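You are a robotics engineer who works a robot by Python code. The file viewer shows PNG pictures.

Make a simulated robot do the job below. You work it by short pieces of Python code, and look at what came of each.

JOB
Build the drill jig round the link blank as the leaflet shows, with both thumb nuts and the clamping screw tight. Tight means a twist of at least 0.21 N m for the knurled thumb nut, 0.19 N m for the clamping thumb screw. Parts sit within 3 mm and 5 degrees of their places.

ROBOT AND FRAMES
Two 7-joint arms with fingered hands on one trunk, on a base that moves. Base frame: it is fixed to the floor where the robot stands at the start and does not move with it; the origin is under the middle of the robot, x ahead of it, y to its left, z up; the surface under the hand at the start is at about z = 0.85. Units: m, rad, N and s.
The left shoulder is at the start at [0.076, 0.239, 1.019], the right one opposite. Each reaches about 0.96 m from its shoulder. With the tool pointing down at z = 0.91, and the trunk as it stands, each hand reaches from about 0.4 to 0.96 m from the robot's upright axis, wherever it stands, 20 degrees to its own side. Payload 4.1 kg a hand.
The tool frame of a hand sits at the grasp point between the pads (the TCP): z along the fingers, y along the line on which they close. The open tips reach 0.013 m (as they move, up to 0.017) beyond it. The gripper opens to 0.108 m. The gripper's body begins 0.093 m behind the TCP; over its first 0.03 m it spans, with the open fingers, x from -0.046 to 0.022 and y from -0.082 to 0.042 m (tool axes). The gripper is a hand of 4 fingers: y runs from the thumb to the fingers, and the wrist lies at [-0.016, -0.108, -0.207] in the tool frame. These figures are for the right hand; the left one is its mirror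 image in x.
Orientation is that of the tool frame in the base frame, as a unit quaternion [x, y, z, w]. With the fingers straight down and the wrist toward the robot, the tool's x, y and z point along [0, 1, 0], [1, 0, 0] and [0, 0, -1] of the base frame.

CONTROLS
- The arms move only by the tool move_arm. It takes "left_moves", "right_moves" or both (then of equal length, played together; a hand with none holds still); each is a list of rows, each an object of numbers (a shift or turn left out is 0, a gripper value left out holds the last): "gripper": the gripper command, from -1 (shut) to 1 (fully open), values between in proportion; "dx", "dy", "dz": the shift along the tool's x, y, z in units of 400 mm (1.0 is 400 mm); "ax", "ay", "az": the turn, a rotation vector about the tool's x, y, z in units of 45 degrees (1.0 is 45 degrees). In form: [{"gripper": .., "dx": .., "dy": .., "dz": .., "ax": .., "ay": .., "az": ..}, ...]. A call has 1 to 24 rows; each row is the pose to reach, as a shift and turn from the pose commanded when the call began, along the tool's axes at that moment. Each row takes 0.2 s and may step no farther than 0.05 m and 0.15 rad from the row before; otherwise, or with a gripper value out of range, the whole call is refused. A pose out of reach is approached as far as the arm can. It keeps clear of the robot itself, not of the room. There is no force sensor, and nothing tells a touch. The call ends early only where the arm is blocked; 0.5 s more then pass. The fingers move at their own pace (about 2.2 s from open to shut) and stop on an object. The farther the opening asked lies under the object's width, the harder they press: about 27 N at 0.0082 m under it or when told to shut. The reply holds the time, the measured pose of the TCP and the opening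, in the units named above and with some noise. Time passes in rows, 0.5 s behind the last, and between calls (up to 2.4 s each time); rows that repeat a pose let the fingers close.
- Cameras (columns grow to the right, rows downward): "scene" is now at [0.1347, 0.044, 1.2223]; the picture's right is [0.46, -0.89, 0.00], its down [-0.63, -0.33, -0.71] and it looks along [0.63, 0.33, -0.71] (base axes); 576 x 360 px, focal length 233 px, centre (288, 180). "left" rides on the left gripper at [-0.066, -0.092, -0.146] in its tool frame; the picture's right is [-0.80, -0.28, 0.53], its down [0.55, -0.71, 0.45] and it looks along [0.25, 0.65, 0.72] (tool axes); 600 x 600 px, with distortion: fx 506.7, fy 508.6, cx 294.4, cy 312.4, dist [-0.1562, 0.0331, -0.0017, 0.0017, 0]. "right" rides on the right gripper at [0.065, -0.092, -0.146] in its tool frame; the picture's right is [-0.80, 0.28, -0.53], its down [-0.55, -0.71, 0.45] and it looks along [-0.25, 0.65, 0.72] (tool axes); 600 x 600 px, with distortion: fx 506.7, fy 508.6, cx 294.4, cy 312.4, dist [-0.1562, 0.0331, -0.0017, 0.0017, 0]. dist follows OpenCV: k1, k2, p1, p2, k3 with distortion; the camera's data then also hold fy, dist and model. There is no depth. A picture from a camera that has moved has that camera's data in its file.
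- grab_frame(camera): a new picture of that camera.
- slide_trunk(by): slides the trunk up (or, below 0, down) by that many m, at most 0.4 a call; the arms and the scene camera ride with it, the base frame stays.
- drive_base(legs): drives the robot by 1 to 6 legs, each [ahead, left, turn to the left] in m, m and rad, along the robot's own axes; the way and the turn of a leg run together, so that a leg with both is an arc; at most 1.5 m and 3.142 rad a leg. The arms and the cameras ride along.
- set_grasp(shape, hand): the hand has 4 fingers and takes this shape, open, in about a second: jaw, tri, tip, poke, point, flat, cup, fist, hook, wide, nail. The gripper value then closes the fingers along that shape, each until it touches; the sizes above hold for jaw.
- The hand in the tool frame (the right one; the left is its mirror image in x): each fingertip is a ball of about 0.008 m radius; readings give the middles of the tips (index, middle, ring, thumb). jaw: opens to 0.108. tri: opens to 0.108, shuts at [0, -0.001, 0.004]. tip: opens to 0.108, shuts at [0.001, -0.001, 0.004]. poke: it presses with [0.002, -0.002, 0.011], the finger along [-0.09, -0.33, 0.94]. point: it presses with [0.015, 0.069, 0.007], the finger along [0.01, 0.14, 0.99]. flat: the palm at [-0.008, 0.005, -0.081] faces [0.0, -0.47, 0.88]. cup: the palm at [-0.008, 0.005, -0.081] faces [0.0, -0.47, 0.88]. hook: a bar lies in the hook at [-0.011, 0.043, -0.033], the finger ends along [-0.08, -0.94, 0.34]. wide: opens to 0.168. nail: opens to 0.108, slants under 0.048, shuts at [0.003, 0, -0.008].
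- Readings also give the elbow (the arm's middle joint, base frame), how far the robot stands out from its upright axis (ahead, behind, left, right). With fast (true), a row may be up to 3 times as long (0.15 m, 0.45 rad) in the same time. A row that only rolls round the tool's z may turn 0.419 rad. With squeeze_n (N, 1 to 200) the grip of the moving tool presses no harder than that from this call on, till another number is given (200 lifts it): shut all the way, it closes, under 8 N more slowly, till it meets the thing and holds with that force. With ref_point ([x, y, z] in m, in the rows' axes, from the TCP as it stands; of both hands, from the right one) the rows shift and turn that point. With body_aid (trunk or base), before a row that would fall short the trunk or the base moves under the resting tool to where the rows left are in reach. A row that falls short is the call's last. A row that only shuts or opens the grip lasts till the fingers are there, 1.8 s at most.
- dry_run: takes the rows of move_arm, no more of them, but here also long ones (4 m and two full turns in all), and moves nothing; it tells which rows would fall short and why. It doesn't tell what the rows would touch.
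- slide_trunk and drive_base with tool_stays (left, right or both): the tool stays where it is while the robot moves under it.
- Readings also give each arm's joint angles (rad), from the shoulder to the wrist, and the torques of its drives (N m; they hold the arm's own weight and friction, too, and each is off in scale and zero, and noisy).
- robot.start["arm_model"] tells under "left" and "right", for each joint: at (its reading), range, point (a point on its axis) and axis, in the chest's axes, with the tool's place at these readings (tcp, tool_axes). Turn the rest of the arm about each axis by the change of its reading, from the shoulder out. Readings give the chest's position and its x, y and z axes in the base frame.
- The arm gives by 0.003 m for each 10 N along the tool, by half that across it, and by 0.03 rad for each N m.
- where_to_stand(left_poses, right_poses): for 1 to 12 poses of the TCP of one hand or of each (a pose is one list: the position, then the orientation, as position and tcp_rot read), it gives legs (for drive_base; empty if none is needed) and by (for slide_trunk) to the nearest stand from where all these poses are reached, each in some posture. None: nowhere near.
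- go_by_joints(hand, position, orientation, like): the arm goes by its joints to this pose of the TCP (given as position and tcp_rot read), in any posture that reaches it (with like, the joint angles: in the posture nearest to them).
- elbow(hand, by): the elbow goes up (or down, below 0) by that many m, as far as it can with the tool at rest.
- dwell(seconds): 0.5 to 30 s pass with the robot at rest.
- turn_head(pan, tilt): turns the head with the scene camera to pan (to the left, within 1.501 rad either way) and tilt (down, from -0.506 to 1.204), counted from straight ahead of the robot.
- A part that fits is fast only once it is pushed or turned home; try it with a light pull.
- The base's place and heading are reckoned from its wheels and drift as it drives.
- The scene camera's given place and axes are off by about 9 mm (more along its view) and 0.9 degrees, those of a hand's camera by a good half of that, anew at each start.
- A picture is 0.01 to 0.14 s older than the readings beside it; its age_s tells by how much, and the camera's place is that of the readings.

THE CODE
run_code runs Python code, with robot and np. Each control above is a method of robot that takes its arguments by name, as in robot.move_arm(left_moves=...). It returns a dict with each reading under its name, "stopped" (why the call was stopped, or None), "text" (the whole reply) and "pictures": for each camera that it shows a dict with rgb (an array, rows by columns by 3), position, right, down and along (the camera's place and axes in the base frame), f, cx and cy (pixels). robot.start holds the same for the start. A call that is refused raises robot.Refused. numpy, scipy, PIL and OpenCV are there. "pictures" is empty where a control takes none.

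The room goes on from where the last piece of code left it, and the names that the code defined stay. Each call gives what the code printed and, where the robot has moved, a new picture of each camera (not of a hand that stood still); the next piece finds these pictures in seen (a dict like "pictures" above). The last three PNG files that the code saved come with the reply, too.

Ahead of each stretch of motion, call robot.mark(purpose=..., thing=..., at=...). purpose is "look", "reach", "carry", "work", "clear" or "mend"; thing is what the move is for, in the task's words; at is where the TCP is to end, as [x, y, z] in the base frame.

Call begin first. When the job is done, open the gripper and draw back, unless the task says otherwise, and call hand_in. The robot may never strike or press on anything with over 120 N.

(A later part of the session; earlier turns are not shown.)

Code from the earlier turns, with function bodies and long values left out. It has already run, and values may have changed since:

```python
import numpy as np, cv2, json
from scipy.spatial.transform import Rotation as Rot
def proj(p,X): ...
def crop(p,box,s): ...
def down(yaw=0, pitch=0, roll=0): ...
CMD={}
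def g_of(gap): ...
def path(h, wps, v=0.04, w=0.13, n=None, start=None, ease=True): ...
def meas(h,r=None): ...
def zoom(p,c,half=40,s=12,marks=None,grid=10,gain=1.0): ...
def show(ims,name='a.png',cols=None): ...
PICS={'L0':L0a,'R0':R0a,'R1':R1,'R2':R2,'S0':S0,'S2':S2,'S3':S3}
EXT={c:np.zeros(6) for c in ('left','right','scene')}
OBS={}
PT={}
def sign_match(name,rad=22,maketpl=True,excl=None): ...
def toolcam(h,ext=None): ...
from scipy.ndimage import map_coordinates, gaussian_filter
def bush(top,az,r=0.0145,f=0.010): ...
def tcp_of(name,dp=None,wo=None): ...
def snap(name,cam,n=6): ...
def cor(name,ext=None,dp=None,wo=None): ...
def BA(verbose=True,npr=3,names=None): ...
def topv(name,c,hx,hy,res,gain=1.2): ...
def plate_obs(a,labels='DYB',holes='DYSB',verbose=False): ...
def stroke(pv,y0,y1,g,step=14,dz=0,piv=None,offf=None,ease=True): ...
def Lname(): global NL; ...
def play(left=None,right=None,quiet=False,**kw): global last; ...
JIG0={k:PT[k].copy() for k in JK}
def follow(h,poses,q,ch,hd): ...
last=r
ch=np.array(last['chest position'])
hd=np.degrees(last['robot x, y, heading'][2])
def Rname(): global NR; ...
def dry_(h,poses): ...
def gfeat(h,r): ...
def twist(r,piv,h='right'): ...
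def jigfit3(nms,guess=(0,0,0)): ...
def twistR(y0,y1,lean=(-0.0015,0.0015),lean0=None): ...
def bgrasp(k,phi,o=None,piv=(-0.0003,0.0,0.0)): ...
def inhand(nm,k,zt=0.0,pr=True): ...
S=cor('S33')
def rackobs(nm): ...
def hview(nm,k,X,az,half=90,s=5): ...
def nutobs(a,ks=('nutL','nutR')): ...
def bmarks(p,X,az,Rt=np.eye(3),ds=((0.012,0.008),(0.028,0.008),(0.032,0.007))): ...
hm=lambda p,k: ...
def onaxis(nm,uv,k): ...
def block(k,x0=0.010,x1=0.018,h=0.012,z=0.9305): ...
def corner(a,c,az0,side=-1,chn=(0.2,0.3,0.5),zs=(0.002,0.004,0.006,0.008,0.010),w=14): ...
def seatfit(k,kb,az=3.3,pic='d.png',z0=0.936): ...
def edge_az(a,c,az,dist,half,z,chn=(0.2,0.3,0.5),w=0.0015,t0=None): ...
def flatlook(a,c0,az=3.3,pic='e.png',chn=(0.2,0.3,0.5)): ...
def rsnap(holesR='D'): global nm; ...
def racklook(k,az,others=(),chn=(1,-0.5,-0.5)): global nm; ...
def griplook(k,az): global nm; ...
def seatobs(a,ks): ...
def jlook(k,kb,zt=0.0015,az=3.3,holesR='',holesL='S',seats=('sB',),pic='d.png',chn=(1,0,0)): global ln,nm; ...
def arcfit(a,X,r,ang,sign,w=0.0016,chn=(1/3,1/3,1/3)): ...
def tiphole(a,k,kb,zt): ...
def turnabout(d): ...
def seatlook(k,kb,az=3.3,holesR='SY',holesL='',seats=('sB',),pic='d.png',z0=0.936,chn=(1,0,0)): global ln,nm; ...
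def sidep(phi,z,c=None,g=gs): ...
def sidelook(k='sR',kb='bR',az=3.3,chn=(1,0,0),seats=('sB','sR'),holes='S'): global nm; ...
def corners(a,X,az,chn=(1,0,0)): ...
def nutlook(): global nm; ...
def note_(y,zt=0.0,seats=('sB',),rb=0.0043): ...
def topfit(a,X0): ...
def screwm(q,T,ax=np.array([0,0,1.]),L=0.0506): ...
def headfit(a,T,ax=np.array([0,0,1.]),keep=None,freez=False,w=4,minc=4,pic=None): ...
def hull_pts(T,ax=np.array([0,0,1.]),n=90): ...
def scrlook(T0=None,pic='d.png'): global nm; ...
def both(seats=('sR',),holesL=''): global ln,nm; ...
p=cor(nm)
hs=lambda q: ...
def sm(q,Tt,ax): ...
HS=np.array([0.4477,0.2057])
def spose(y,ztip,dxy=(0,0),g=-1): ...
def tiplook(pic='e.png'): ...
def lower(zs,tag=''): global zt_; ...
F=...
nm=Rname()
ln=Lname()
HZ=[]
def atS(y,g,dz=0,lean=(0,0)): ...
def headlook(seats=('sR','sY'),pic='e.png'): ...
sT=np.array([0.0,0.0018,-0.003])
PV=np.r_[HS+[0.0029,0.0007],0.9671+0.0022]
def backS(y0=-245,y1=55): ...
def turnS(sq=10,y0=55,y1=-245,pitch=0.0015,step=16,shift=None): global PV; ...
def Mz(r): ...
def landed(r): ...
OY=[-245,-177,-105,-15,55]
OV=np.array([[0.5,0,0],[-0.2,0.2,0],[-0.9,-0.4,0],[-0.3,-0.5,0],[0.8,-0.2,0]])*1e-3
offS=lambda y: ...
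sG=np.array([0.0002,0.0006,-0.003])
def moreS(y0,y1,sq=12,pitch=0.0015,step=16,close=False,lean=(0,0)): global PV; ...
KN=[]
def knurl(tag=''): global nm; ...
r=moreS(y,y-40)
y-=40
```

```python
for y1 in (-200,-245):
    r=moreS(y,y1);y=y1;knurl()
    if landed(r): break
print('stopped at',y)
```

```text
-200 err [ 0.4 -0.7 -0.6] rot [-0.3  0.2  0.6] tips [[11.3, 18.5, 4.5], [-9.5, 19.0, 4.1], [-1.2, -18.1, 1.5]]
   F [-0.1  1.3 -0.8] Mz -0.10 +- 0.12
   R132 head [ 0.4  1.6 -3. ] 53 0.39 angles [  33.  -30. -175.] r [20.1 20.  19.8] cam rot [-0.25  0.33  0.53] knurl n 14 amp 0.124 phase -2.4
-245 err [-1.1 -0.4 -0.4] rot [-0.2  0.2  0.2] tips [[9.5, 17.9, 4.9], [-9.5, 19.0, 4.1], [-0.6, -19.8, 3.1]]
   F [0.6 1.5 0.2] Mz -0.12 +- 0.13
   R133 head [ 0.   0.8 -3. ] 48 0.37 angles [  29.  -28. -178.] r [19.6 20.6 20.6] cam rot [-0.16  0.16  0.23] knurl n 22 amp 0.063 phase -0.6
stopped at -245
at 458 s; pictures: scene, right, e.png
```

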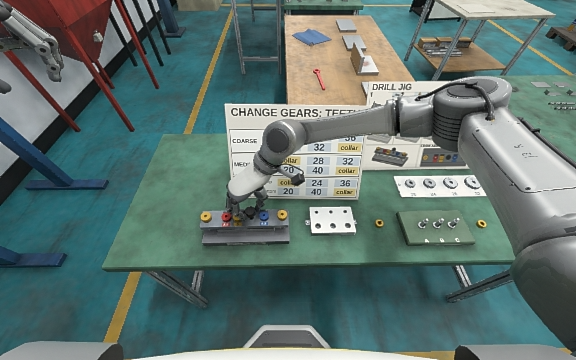

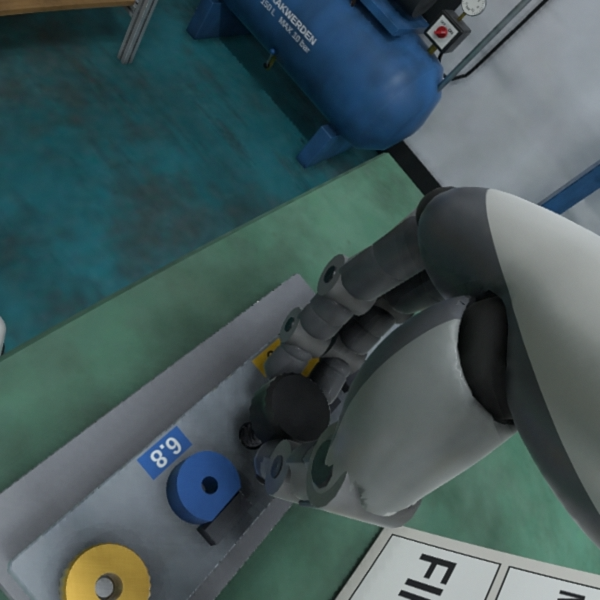

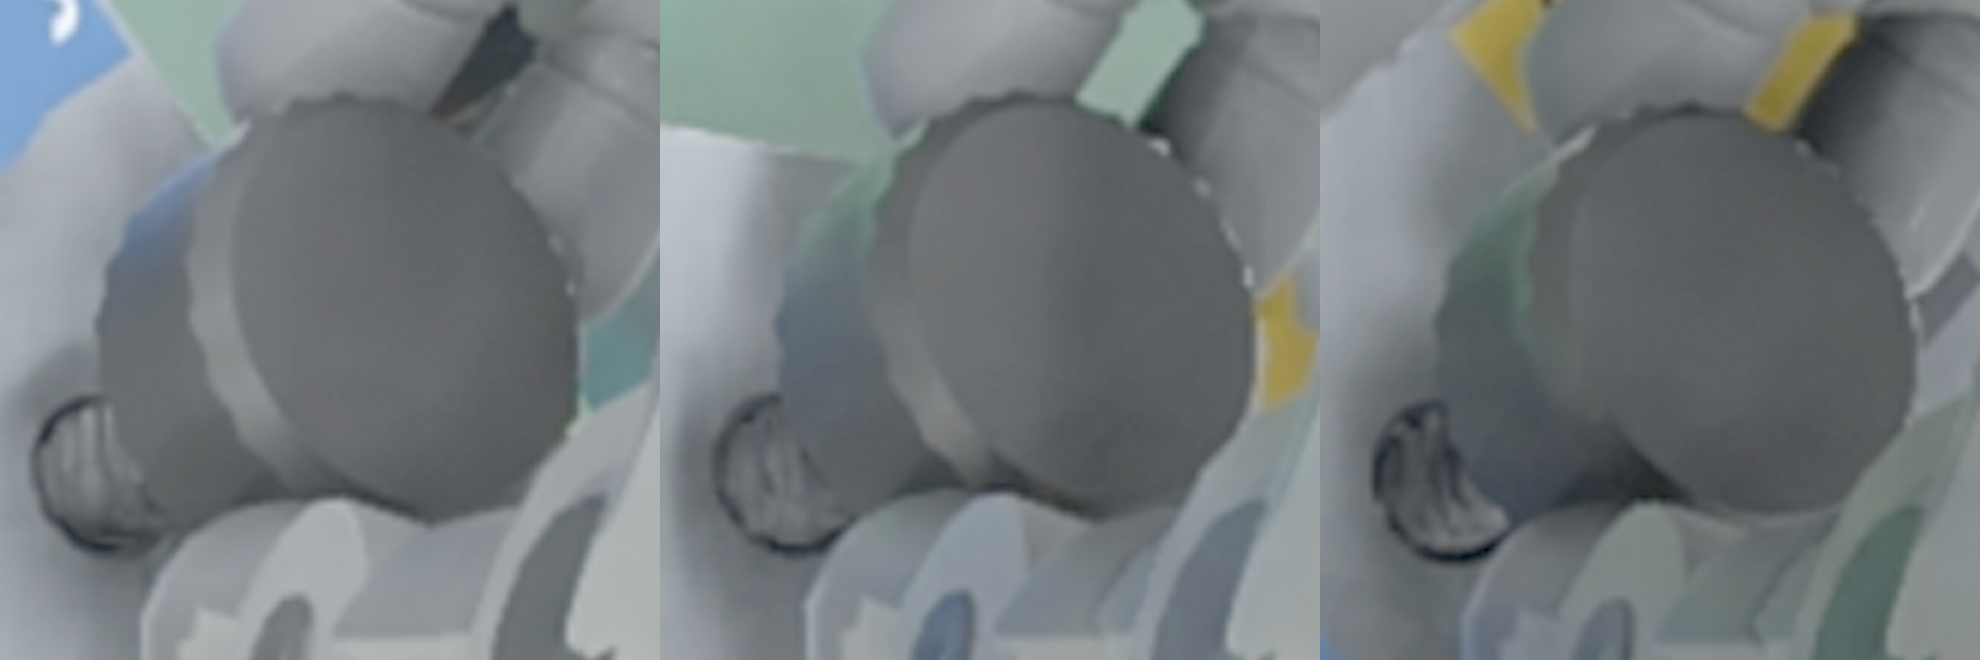

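```python
sT=np.array([0.0003,0.0015,-0.003]);D55=offS(10)+[0,0,0.0003];y=10
r0=backS(-245,y);print(r0['right_fingertips']);Xa,ct=headlook(seats=('sR','sY'));print(np.round(np.array(HZ),4))
```

```text
[[0.0092, 0.0257, 0.0048], [-0.0103, 0.0261, 0.0045], [-0.0274, -0.0085, -0.0598], [-0.0013, -0.0248, 0.0016]]
   R134 sR [-0.  -1.1  0. ] 4.08 0.02
   R134 sY [-0.  -1.1  0. ] 2.35 0.01
   R134 nutL [ 0.  -0.8  0. ] 4.3 0.02
R134 3 ['sR', 'sY', 'nutL'] tcp [0.4458 0.2056 0.9596] offs [ 3.5 -0.1  2. ]
head on axis [0.4477 0.2057 0.9624] 69 0.21 left [-0.5 -0.3  0. ] 75 0.2 tri [0.4471 0.2059 0.9631] in tool [-0.2  1.9 -2.8]
[[0.9668 0.9677]
 [0.9655 0.9664]
 [0.9644 0.9653]
 [0.9632 0.9637]
 [0.9624 0.9631]]
at 463 s; pictures: scene, right, e.png
```

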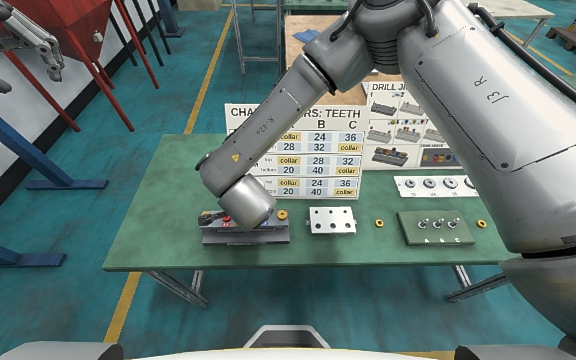

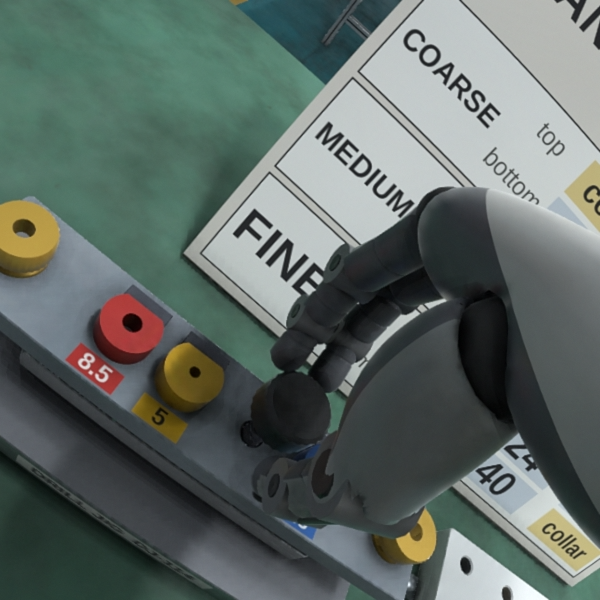

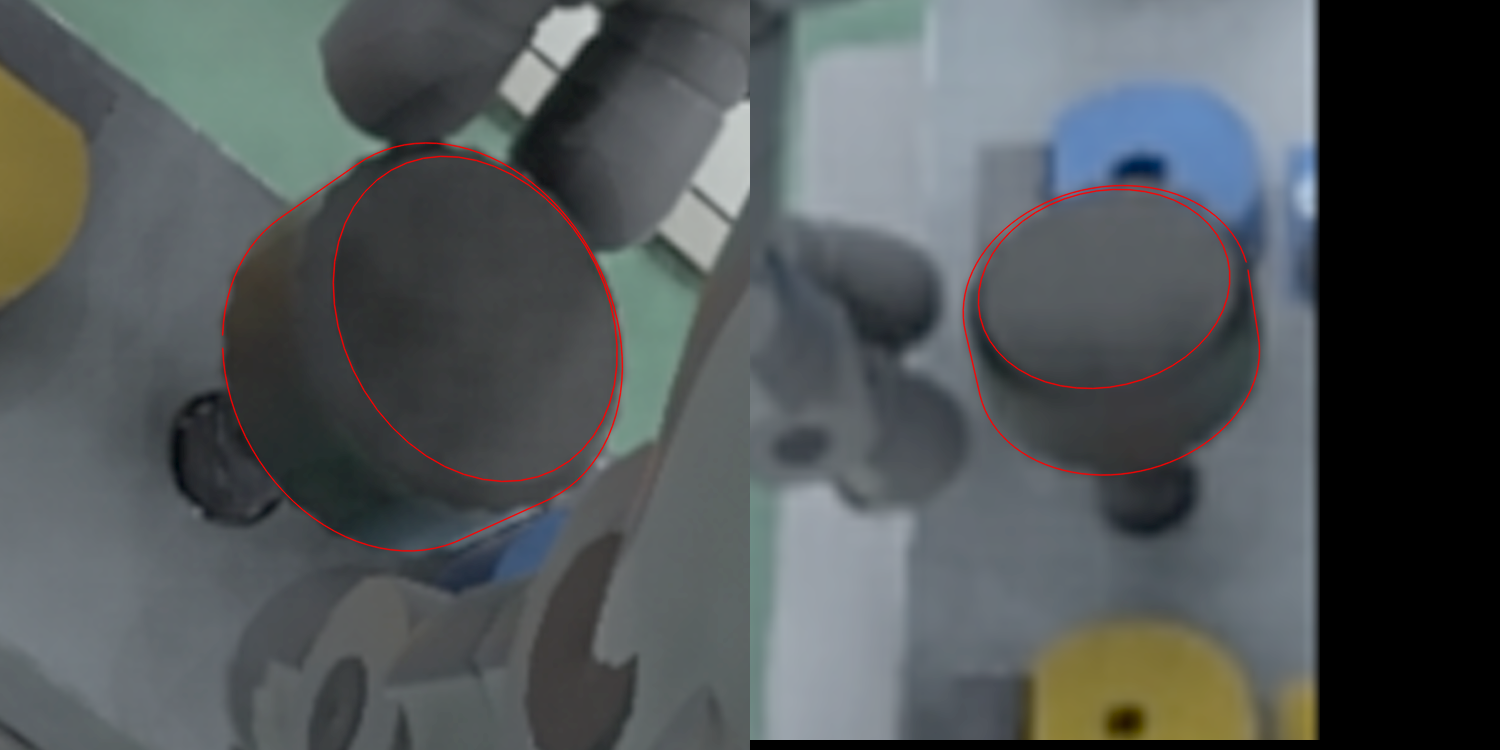

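```python
robot.mark(purpose='work',thing='clamping thumb screw: tighten',at=[0.4477,0.2057,0.9595])
p0,R0_,_=CMD['right'];r=play(right=[(p0,R0_,-1)]*4,squeeze_n=27);print(r['right_fingertips']);twist(r,sG+[0,0,0.007]);sG=np.array([0.0,0.0015,-0.0028]);knurl()
def twistS(y0,y1):
    p0,R0_,_=CMD['right'];d=p0-(PV-down(y0)@sG+offS(y0));P=[]
    for u in (0.3,0.65,1):
        yy=y0+(y1-y0)*u;P.append((PV-down(yy)@sG+offS(yy)+d*(1-0.5*u),down(yy),-1))
    r=play(right=P,quiet=True);print(y1,'rot',np.round(np.degrees(Rot.from_matrix(meas('right',r)[1]@CMD['right'][1].T).as_rotvec()),1),'tau',r['right_joint torques'][4:]);twist(r,sG+[0,0,0.007]);knurl();return r
r=twistS(y,y-20);y-=20
```

```text
right t 464.7 pos [0.4487 0.2042 0.9605] err mm [-0.6 -1.3 -1.1] rot err deg [ 0.  0. -0.] gap 0.0201 
   q [1.881, 0.194, -1.885, 1.911, -2.192, 1.173, -0.929] tau [20.87, 10.6, 12.39, -1.42, -0.27, -0.44, 0.3] stopped None
[[0.0103, 0.0178, 0.0049], [-0.0085, 0.0166, 0.0036], [-0.0271, -0.0062, -0.0701], [-0.0014, -0.0187, 0.0033]]
   F [-1.1  1.3  1.1] Mz 0.01 +- 0.12
   R135 head [ 0.6  1.1 -2.8] 47 0.42 angles [  30.  -31. -174.] r [19.3 18.  19.9] cam rot [-0.09 -0.08 -0.01] knurl n 21 amp 0.054 phase -2.5
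-10 rot [-0.1  0.3  0.5] tau [-0.1, -0.5, 0.76]
   F [-0.7  3.3  0.6] Mz -0.50 +- 0.13
   R136 head [ 1.   1.2 -2.8] 45 0.43 angles [  31.  -36. -173.] r [19.4 19.6 20. ] cam rot [-0.11  0.14  0.38] knurl n 17 amp 0.043 phase -6.6
at 466 s; pictures: scene, right, e.png
```

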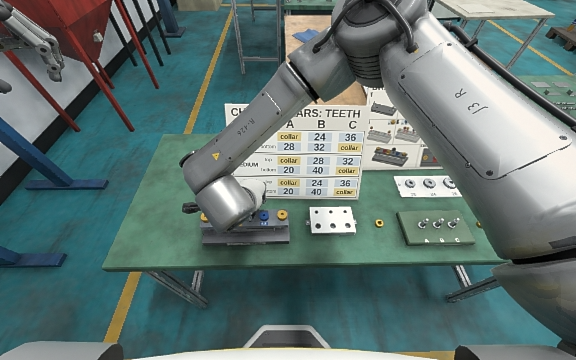

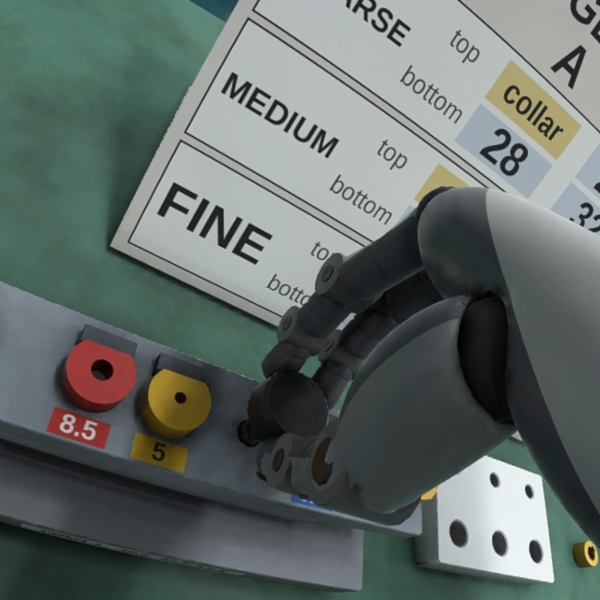

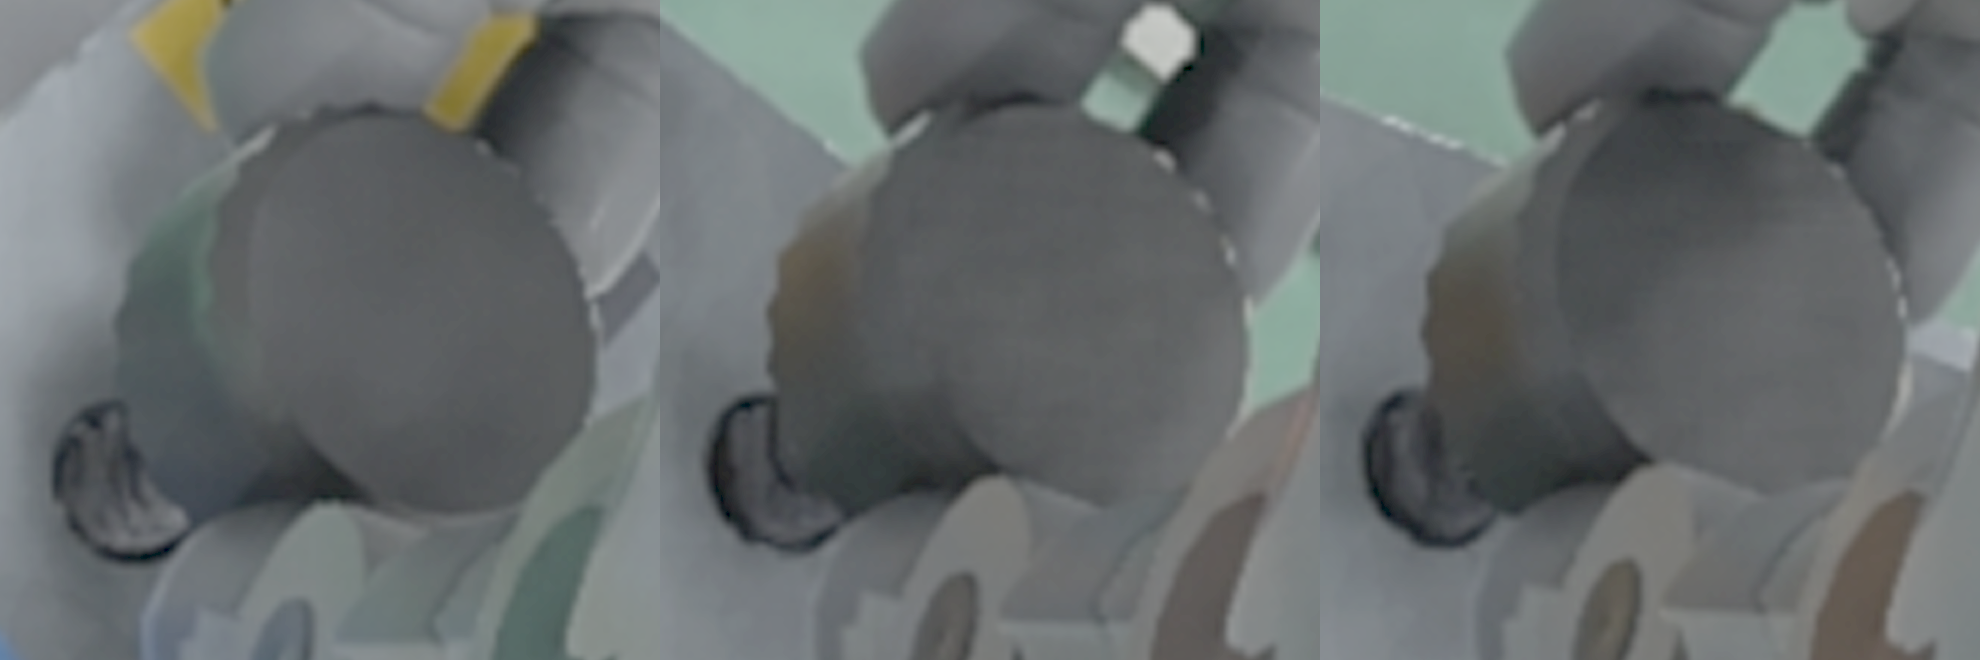

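```python
r=twistS(y,y-20);y-=20
```

```text
-30 rot [-0.1 -0.1  0.9] tau [0.86, 0.79, 0.5]
   F [-1.2 -3.4  0.2] Mz -0.50 +- 0.13
   R137 head [-2.1  1.5 -2.8] 40 0.3 angles [ 40. -24. 178.] r [19.9 18.2 20.2] cam rot [-0.2  -0.16  0.92] knurl n 18 amp 0.048 phase -2.5
at 467 s; pictures: scene, right, e.png
```

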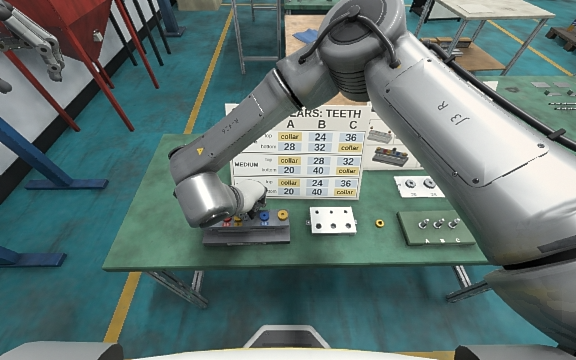

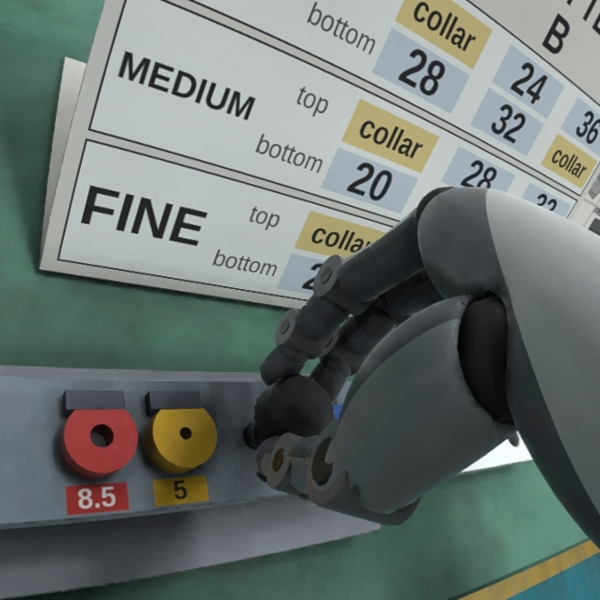

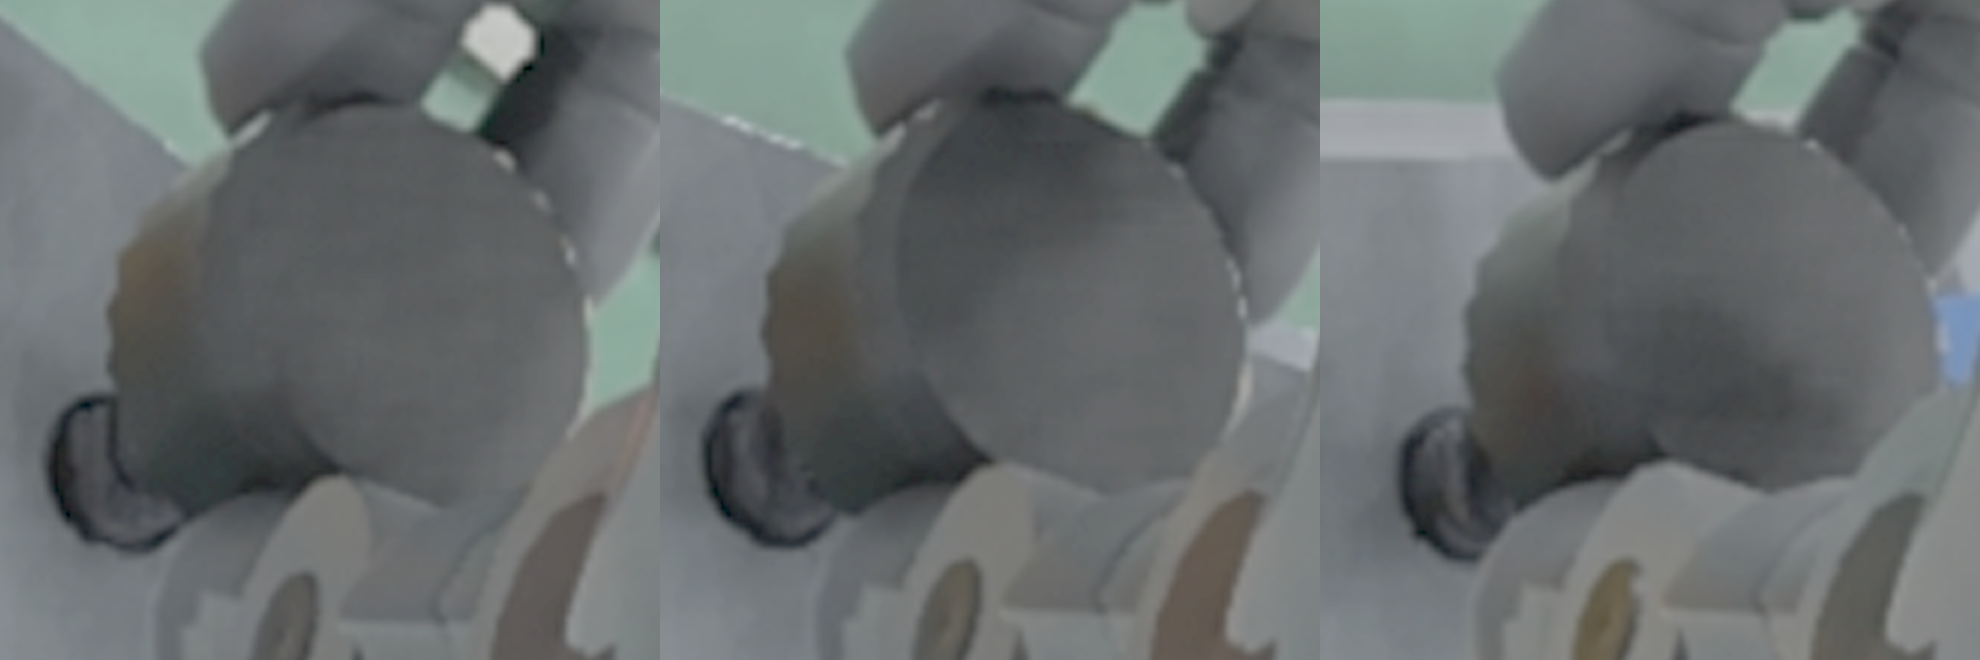

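```python
tc=toolcam('right',EXT['right'])
def view(pos,yaw):
    R_=down(yaw);return np.round([proj(tc,R_.T@(PT[k]-pos)) for k in ('nutL','sR','sY','sB','nutR')]).tolist()
for pos,yaw in (((0.44,0.10,1.07),-10),((0.45,0.08,1.08),10),((0.43,0.10,1.07),-30),((0.46,0.10,1.08),30)): print(pos,yaw,view(np.array(pos),yaw))
```

```text
(0.44, 0.1, 1.07) -10 [[-248.0, 312.0], [-133.0, 356.0], [-73.0, 378.0], [60.0, 422.0], [147.0, 448.0]]
(0.45, 0.08, 1.08) 10 [[-164.0, 209.0], [-93.0, 273.0], [-52.0, 308.0], [46.0, 385.0], [117.0, 437.0]]
(0.43, 0.1, 1.07) -30 [[-362.0, 461.0], [-179.0, 453.0], [-104.0, 452.0], [45.0, 447.0], [138.0, 441.0]]
(0.46, 0.1, 1.08) 30 [[-37.0, 184.0], [2.0, 254.0], [27.0, 294.0], [90.0, 391.0], [139.0, 460.0]]
at 467 s; pictures: none, as the robot has not moved
```

```python
pe=np.array([0.42,0.155,1.085]);ye=25;print(view(pe,ye))
robot.mark(purpose='clear',thing='clamping thumb screw',at=[float(v) for v in pe])
p0,R0_,_=CMD['right'];play(right=[(p0,R0_,g_of(0.046))],quiet=True,squeeze_n=27)
P=path('right',[(p0+[0,0,0.028],R0_,g_of(0.05)),(p0+[-0.008,-0.012,0.07],down(-10),g_of(0.08)),(pe,down(ye),1)],v=0.014,w=0.14)
dry_('right',P);F=follow('right',P,np.array(last['right_joint angles']),ch,hd);print(len(P),'clear',min(f[2] for f in F))
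r=play(right=P)
robot.grab_frame(camera='right');nm=Rname();snap(nm,'right');ln=Lname();snap(ln,'left');snap('S36','scene')
sign_match(ln,maketpl=False)
for kk in ['sgA0','sgB1','sgB2','sgB3','sgH1','sgbot1']: OBS.pop((ln,kk),None)
print(sign_match(nm,maketpl=False));OBS.pop((nm,'sgbot1'),None);print(seatobs(nm,('sR','sY','sB')),nutobs(nm),plate_obs(nm,'DYB',''));BA(verbose=False)
p=cor(nm);L=cor(ln);S=cor('S36')
show([zoom(p,proj(p,PT['jS']+[0,0.02,0]),170,3,grid=0,gain=1.4),zoom(S,proj(S,PT['jS']+[0,0.02,-0.01]),56,9,grid=0,gain=1.2)],'d.png')
```

```text
[[33.0, 244.0], [81.0, 312.0], [111.0, 350.0], [182.0, 436.0], [235.0, 496.0]]
Traceback (most recent call last):
  File "code272", line 5, in <module>
    dry_('right',P);F=follow('right',P,np.array(last['right_joint angles']),ch,hd);print(len(P),'clear',min(f[2] for f in F))
                      ~~~~~~^^^^^^^^^^^^^^^^^^^^^^^^^^^^^^^^^^^^^^^^^^^^^^^^^^^^^^
  File "code148", line 27, in follow
    q,e=ikw(h,p_,R_,q,ch,hd,20);out.append((q,e,*clear(h,q,ch,hd)))
                                                 ~~~~~^^^^^^^^^^^
  File "code148", line 20, in clear
    S=armS(h,q,ch,hd);d=obst(S[:,:3])-S[:,3];return d.min(),int(d.argmin())
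  File "code148", line 14, in armS
    S=[np.r_[f_+Rf@x[:3],x[3]] for x in H]
                   ~^^^^
IndexError: invalid index to scalar variable.
at 469 s; pictures: scene, right
```

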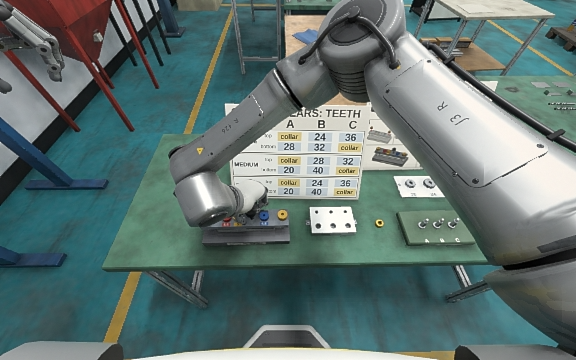

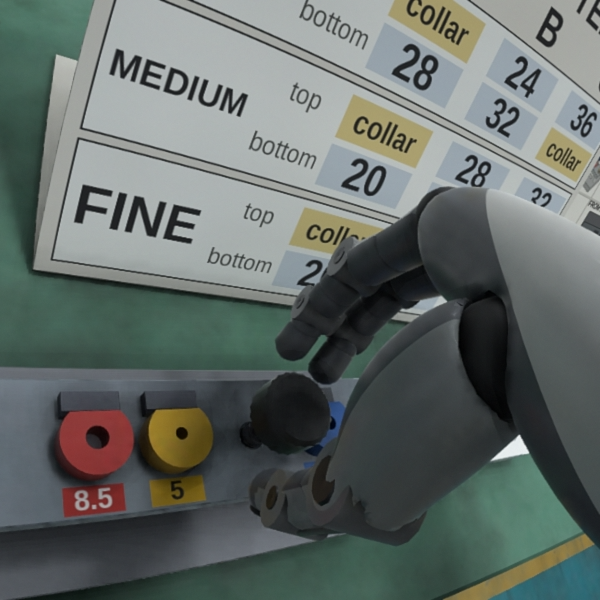

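```python
r=play(right=P)
robot.grab_frame(camera='right');nm=Rname();snap(nm,'right');ln=Lname();snap(ln,'left');snap('S36','scene')
sign_match(ln,maketpl=False)
for kk in ['sgA0','sgB1','sgB2','sgB3','sgH1','sgbot1']: OBS.pop((ln,kk),None)
print(sign_match(nm,maketpl=False));OBS.pop((nm,'sgbot1'),None);print(seatobs(nm,('sR','sY','sB')),nutobs(nm));BA(verbose=False)
p=cor(nm);L=cor(ln);S=cor('S36')
show([zoom(p,proj(p,PT['jS']+[0,0.02,0]),170,3,grid=0,gain=1.4),zoom(S,proj(S,PT['jS']+[0,0.02,-0.01]),56,9,grid=0,gain=1.2)],'d.png')
```

```text
right t 471.4 pos [0.4194 0.1536 1.0855] err mm [-0.6 -1.4  0.5] rot err deg [-0.   0.2  0. ] gap 0.1006 
   q [2.032, 0.532, -1.745, 2.224, -2.103, 1.084, -1.21] tau [20.17, 8.63, 11.09, -2.43, -0.26, -0.19, 0.29] stopped None
2
   R138 sR [-0.4  1.1  0. ] 3.95 0.03
   R138 sY [-0.5  1.   0. ] 2.16 0.02
   R138 sB [-0.6  0.7  0. ] 3.09 0.02
   R138 nutL [-0.3  1.4  0. ] 4.18 0.02
   R138 nutR [-0.6  0.6  0. ] 4.23 0.05
['sR', 'sY', 'sB'] ['nutL', 'nutR']
at 471 s; pictures: scene, right
```

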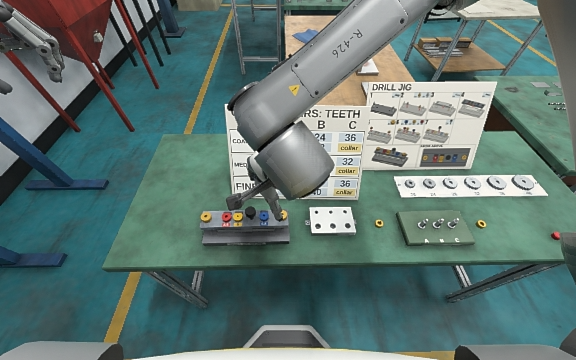

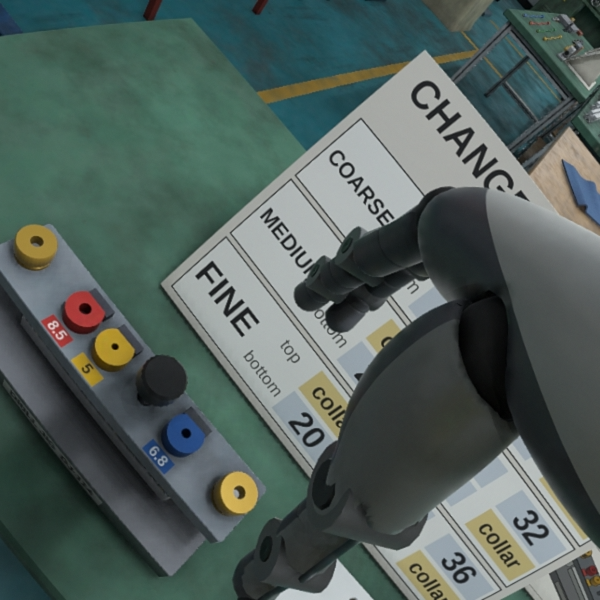

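```python
d=PT['nutL']-PT['nutR'];hdg=np.degrees(np.arctan2(d[1],d[0]))-90;print('jig heading',round(hdg,2))
for k,j,chn in (('sR','jD',(1,-0.5,-0.5)),('sY','jY',(0.5,0.5,-0.5)),('sB','jB',(-0.5,0,1))):
    print(k,np.round(PT[k],4),np.round((PT[k]-PT[j])*1e3,1),edge_az(nm,PT[k],3.3,0.0095,0.0065,PT[k][2],chn=chn),edge_az(nm,PT[k],3.3,0.0095,0.0065,PT[k][2]))
X,k,e=headfit(nm,np.r_[HS,0.9625]);print('screw',np.round(X,4),k,e)
print('jig from start',np.round((PT['nutL']-JIG0['postL'])[:2]*1e3,1),np.round((PT['nutR']-JIG0['postR'])[:2]*1e3,1))
c0=np.array([0.4465,0.225,0.9347]);im=topv(nm,c0,0.04,0.135,0.00015,1.3)
def dr(im,P):
    q=np.stack([(c0[1]+0.135-P[:,1])/0.00015,(c0[0]+0.04-P[:,0])/0.00015],1);cv2.polylines(im,[(q*16).round().astype(np.int32)],False,(0,255,0),1,cv2.LINE_AA,4)
im=np.ascontiguousarray(im);im2=im.copy()
for k in ('sR','sY','sB'): dr(im2,bush(PT[k],3.3,0.013,0.0095))
show([im,im2],'f1.png',cols=1)
show([crop(PICS['R118'],(240,0,450,140),5),crop(cor('S36'),(185,180,375,260),6)],'f2.png',cols=1)
```

```text
jig heading 3.21
sR [0.4436 0.2748 0.9347] [ 0.2  0.2 12.9] (np.float64(3.82), np.float64(9.67), 0.021) (np.float64(3.22), np.float64(9.7), 0.04)
sY [0.4453 0.243  0.9346] [-0.2  0.4 12.9] (np.float64(4.11), np.float64(9.59), 0.035) (np.float64(3.98), np.float64(9.61), 0.033)
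sB [0.4496 0.1709 0.9346] [ 0.1 -0.1 13. ] (np.float64(5.26), np.float64(9.51), 0.024) (np.float64(5.19), np.float64(9.5), 0.038)
screw [0.4473 0.2059 0.9625] 81 0.2
jig from start [-2.  2.] [-0.1  1.9]
at 471 s; pictures: f1.png, f2.png
```

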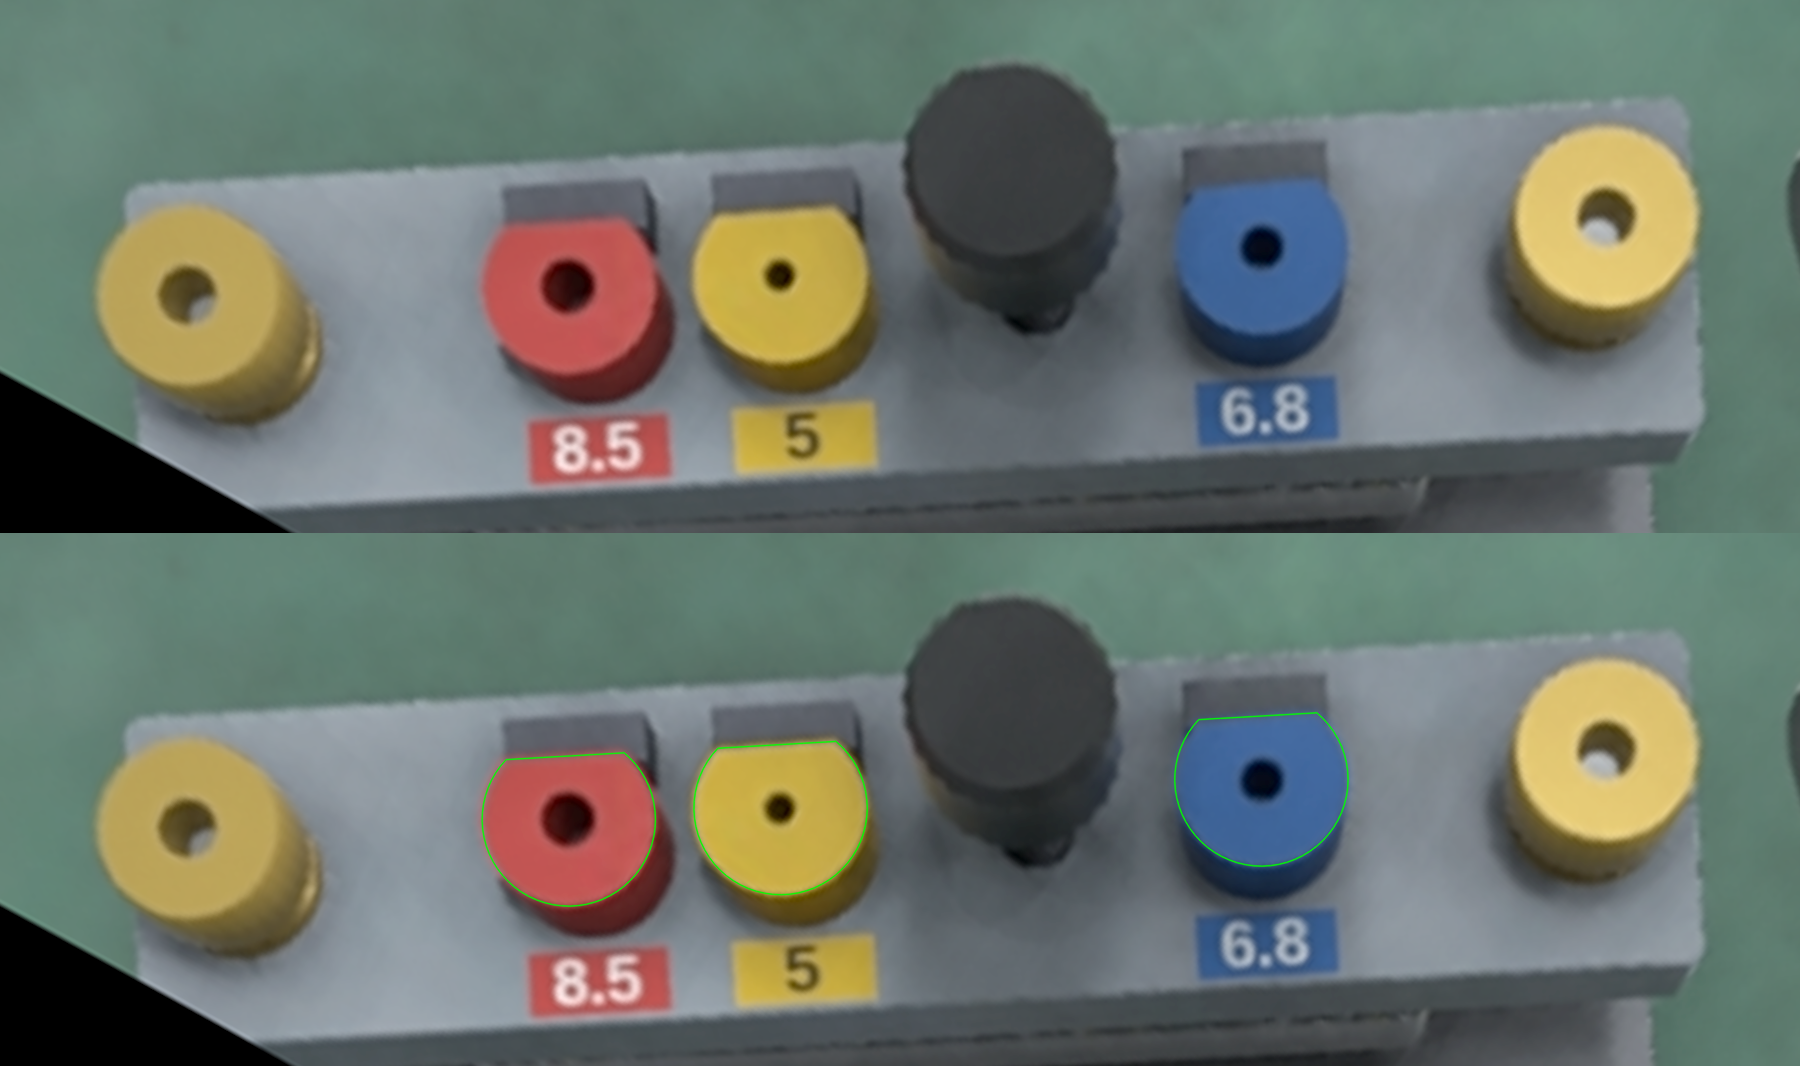

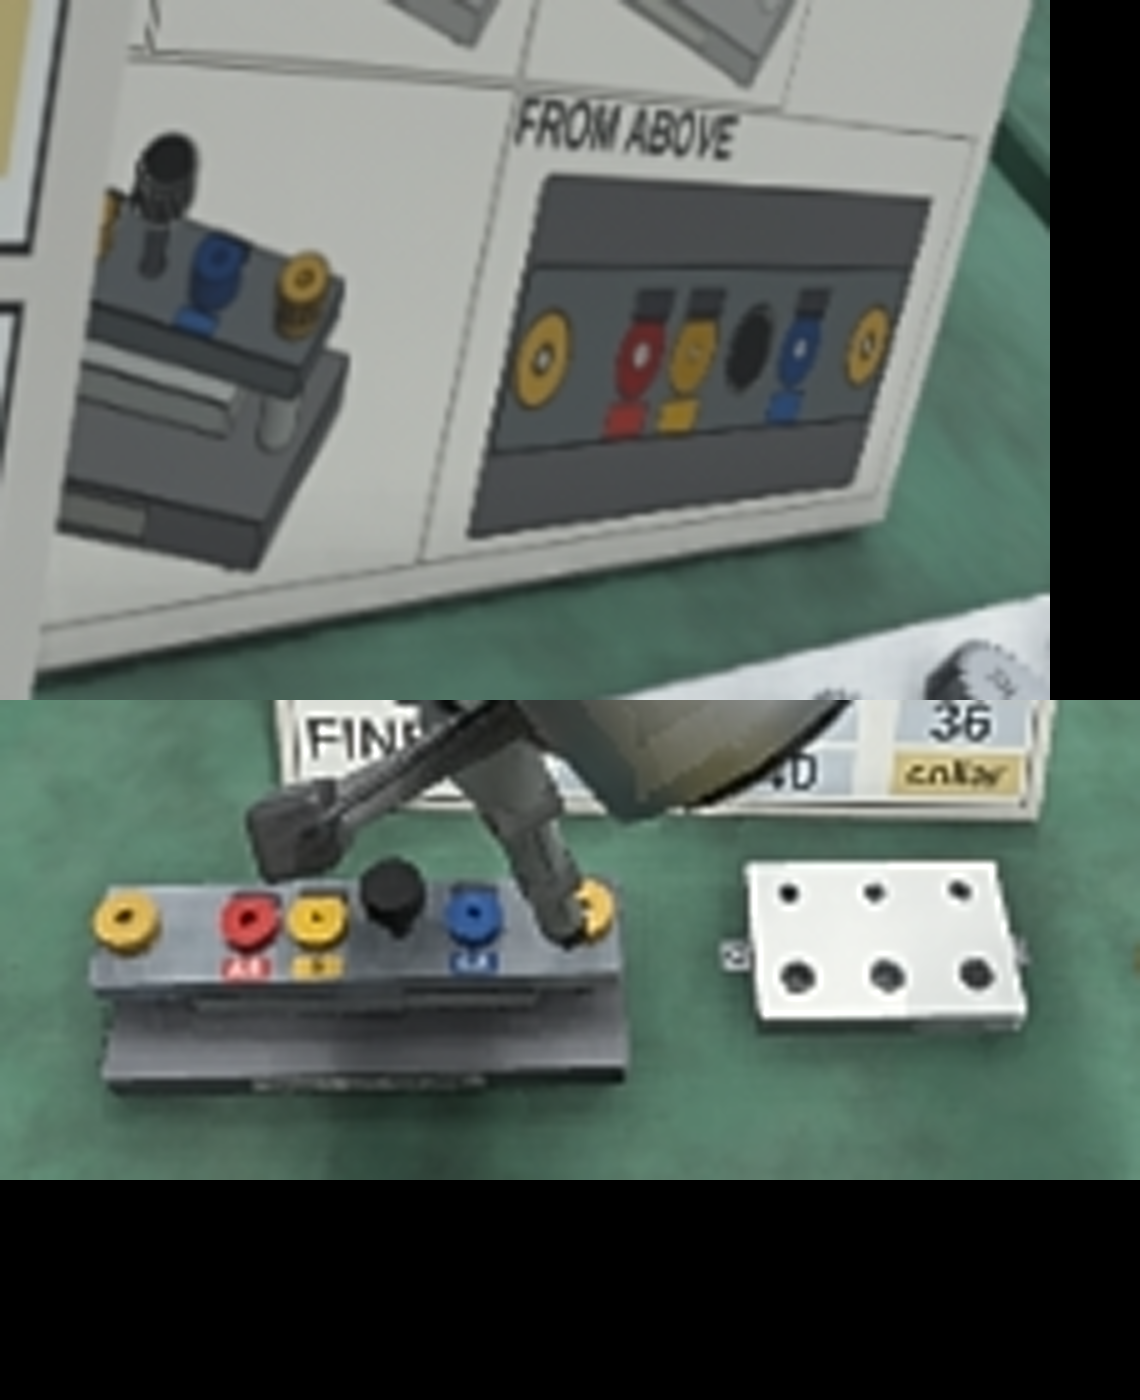

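Request:
hand_in()

```text
Handed in.
```

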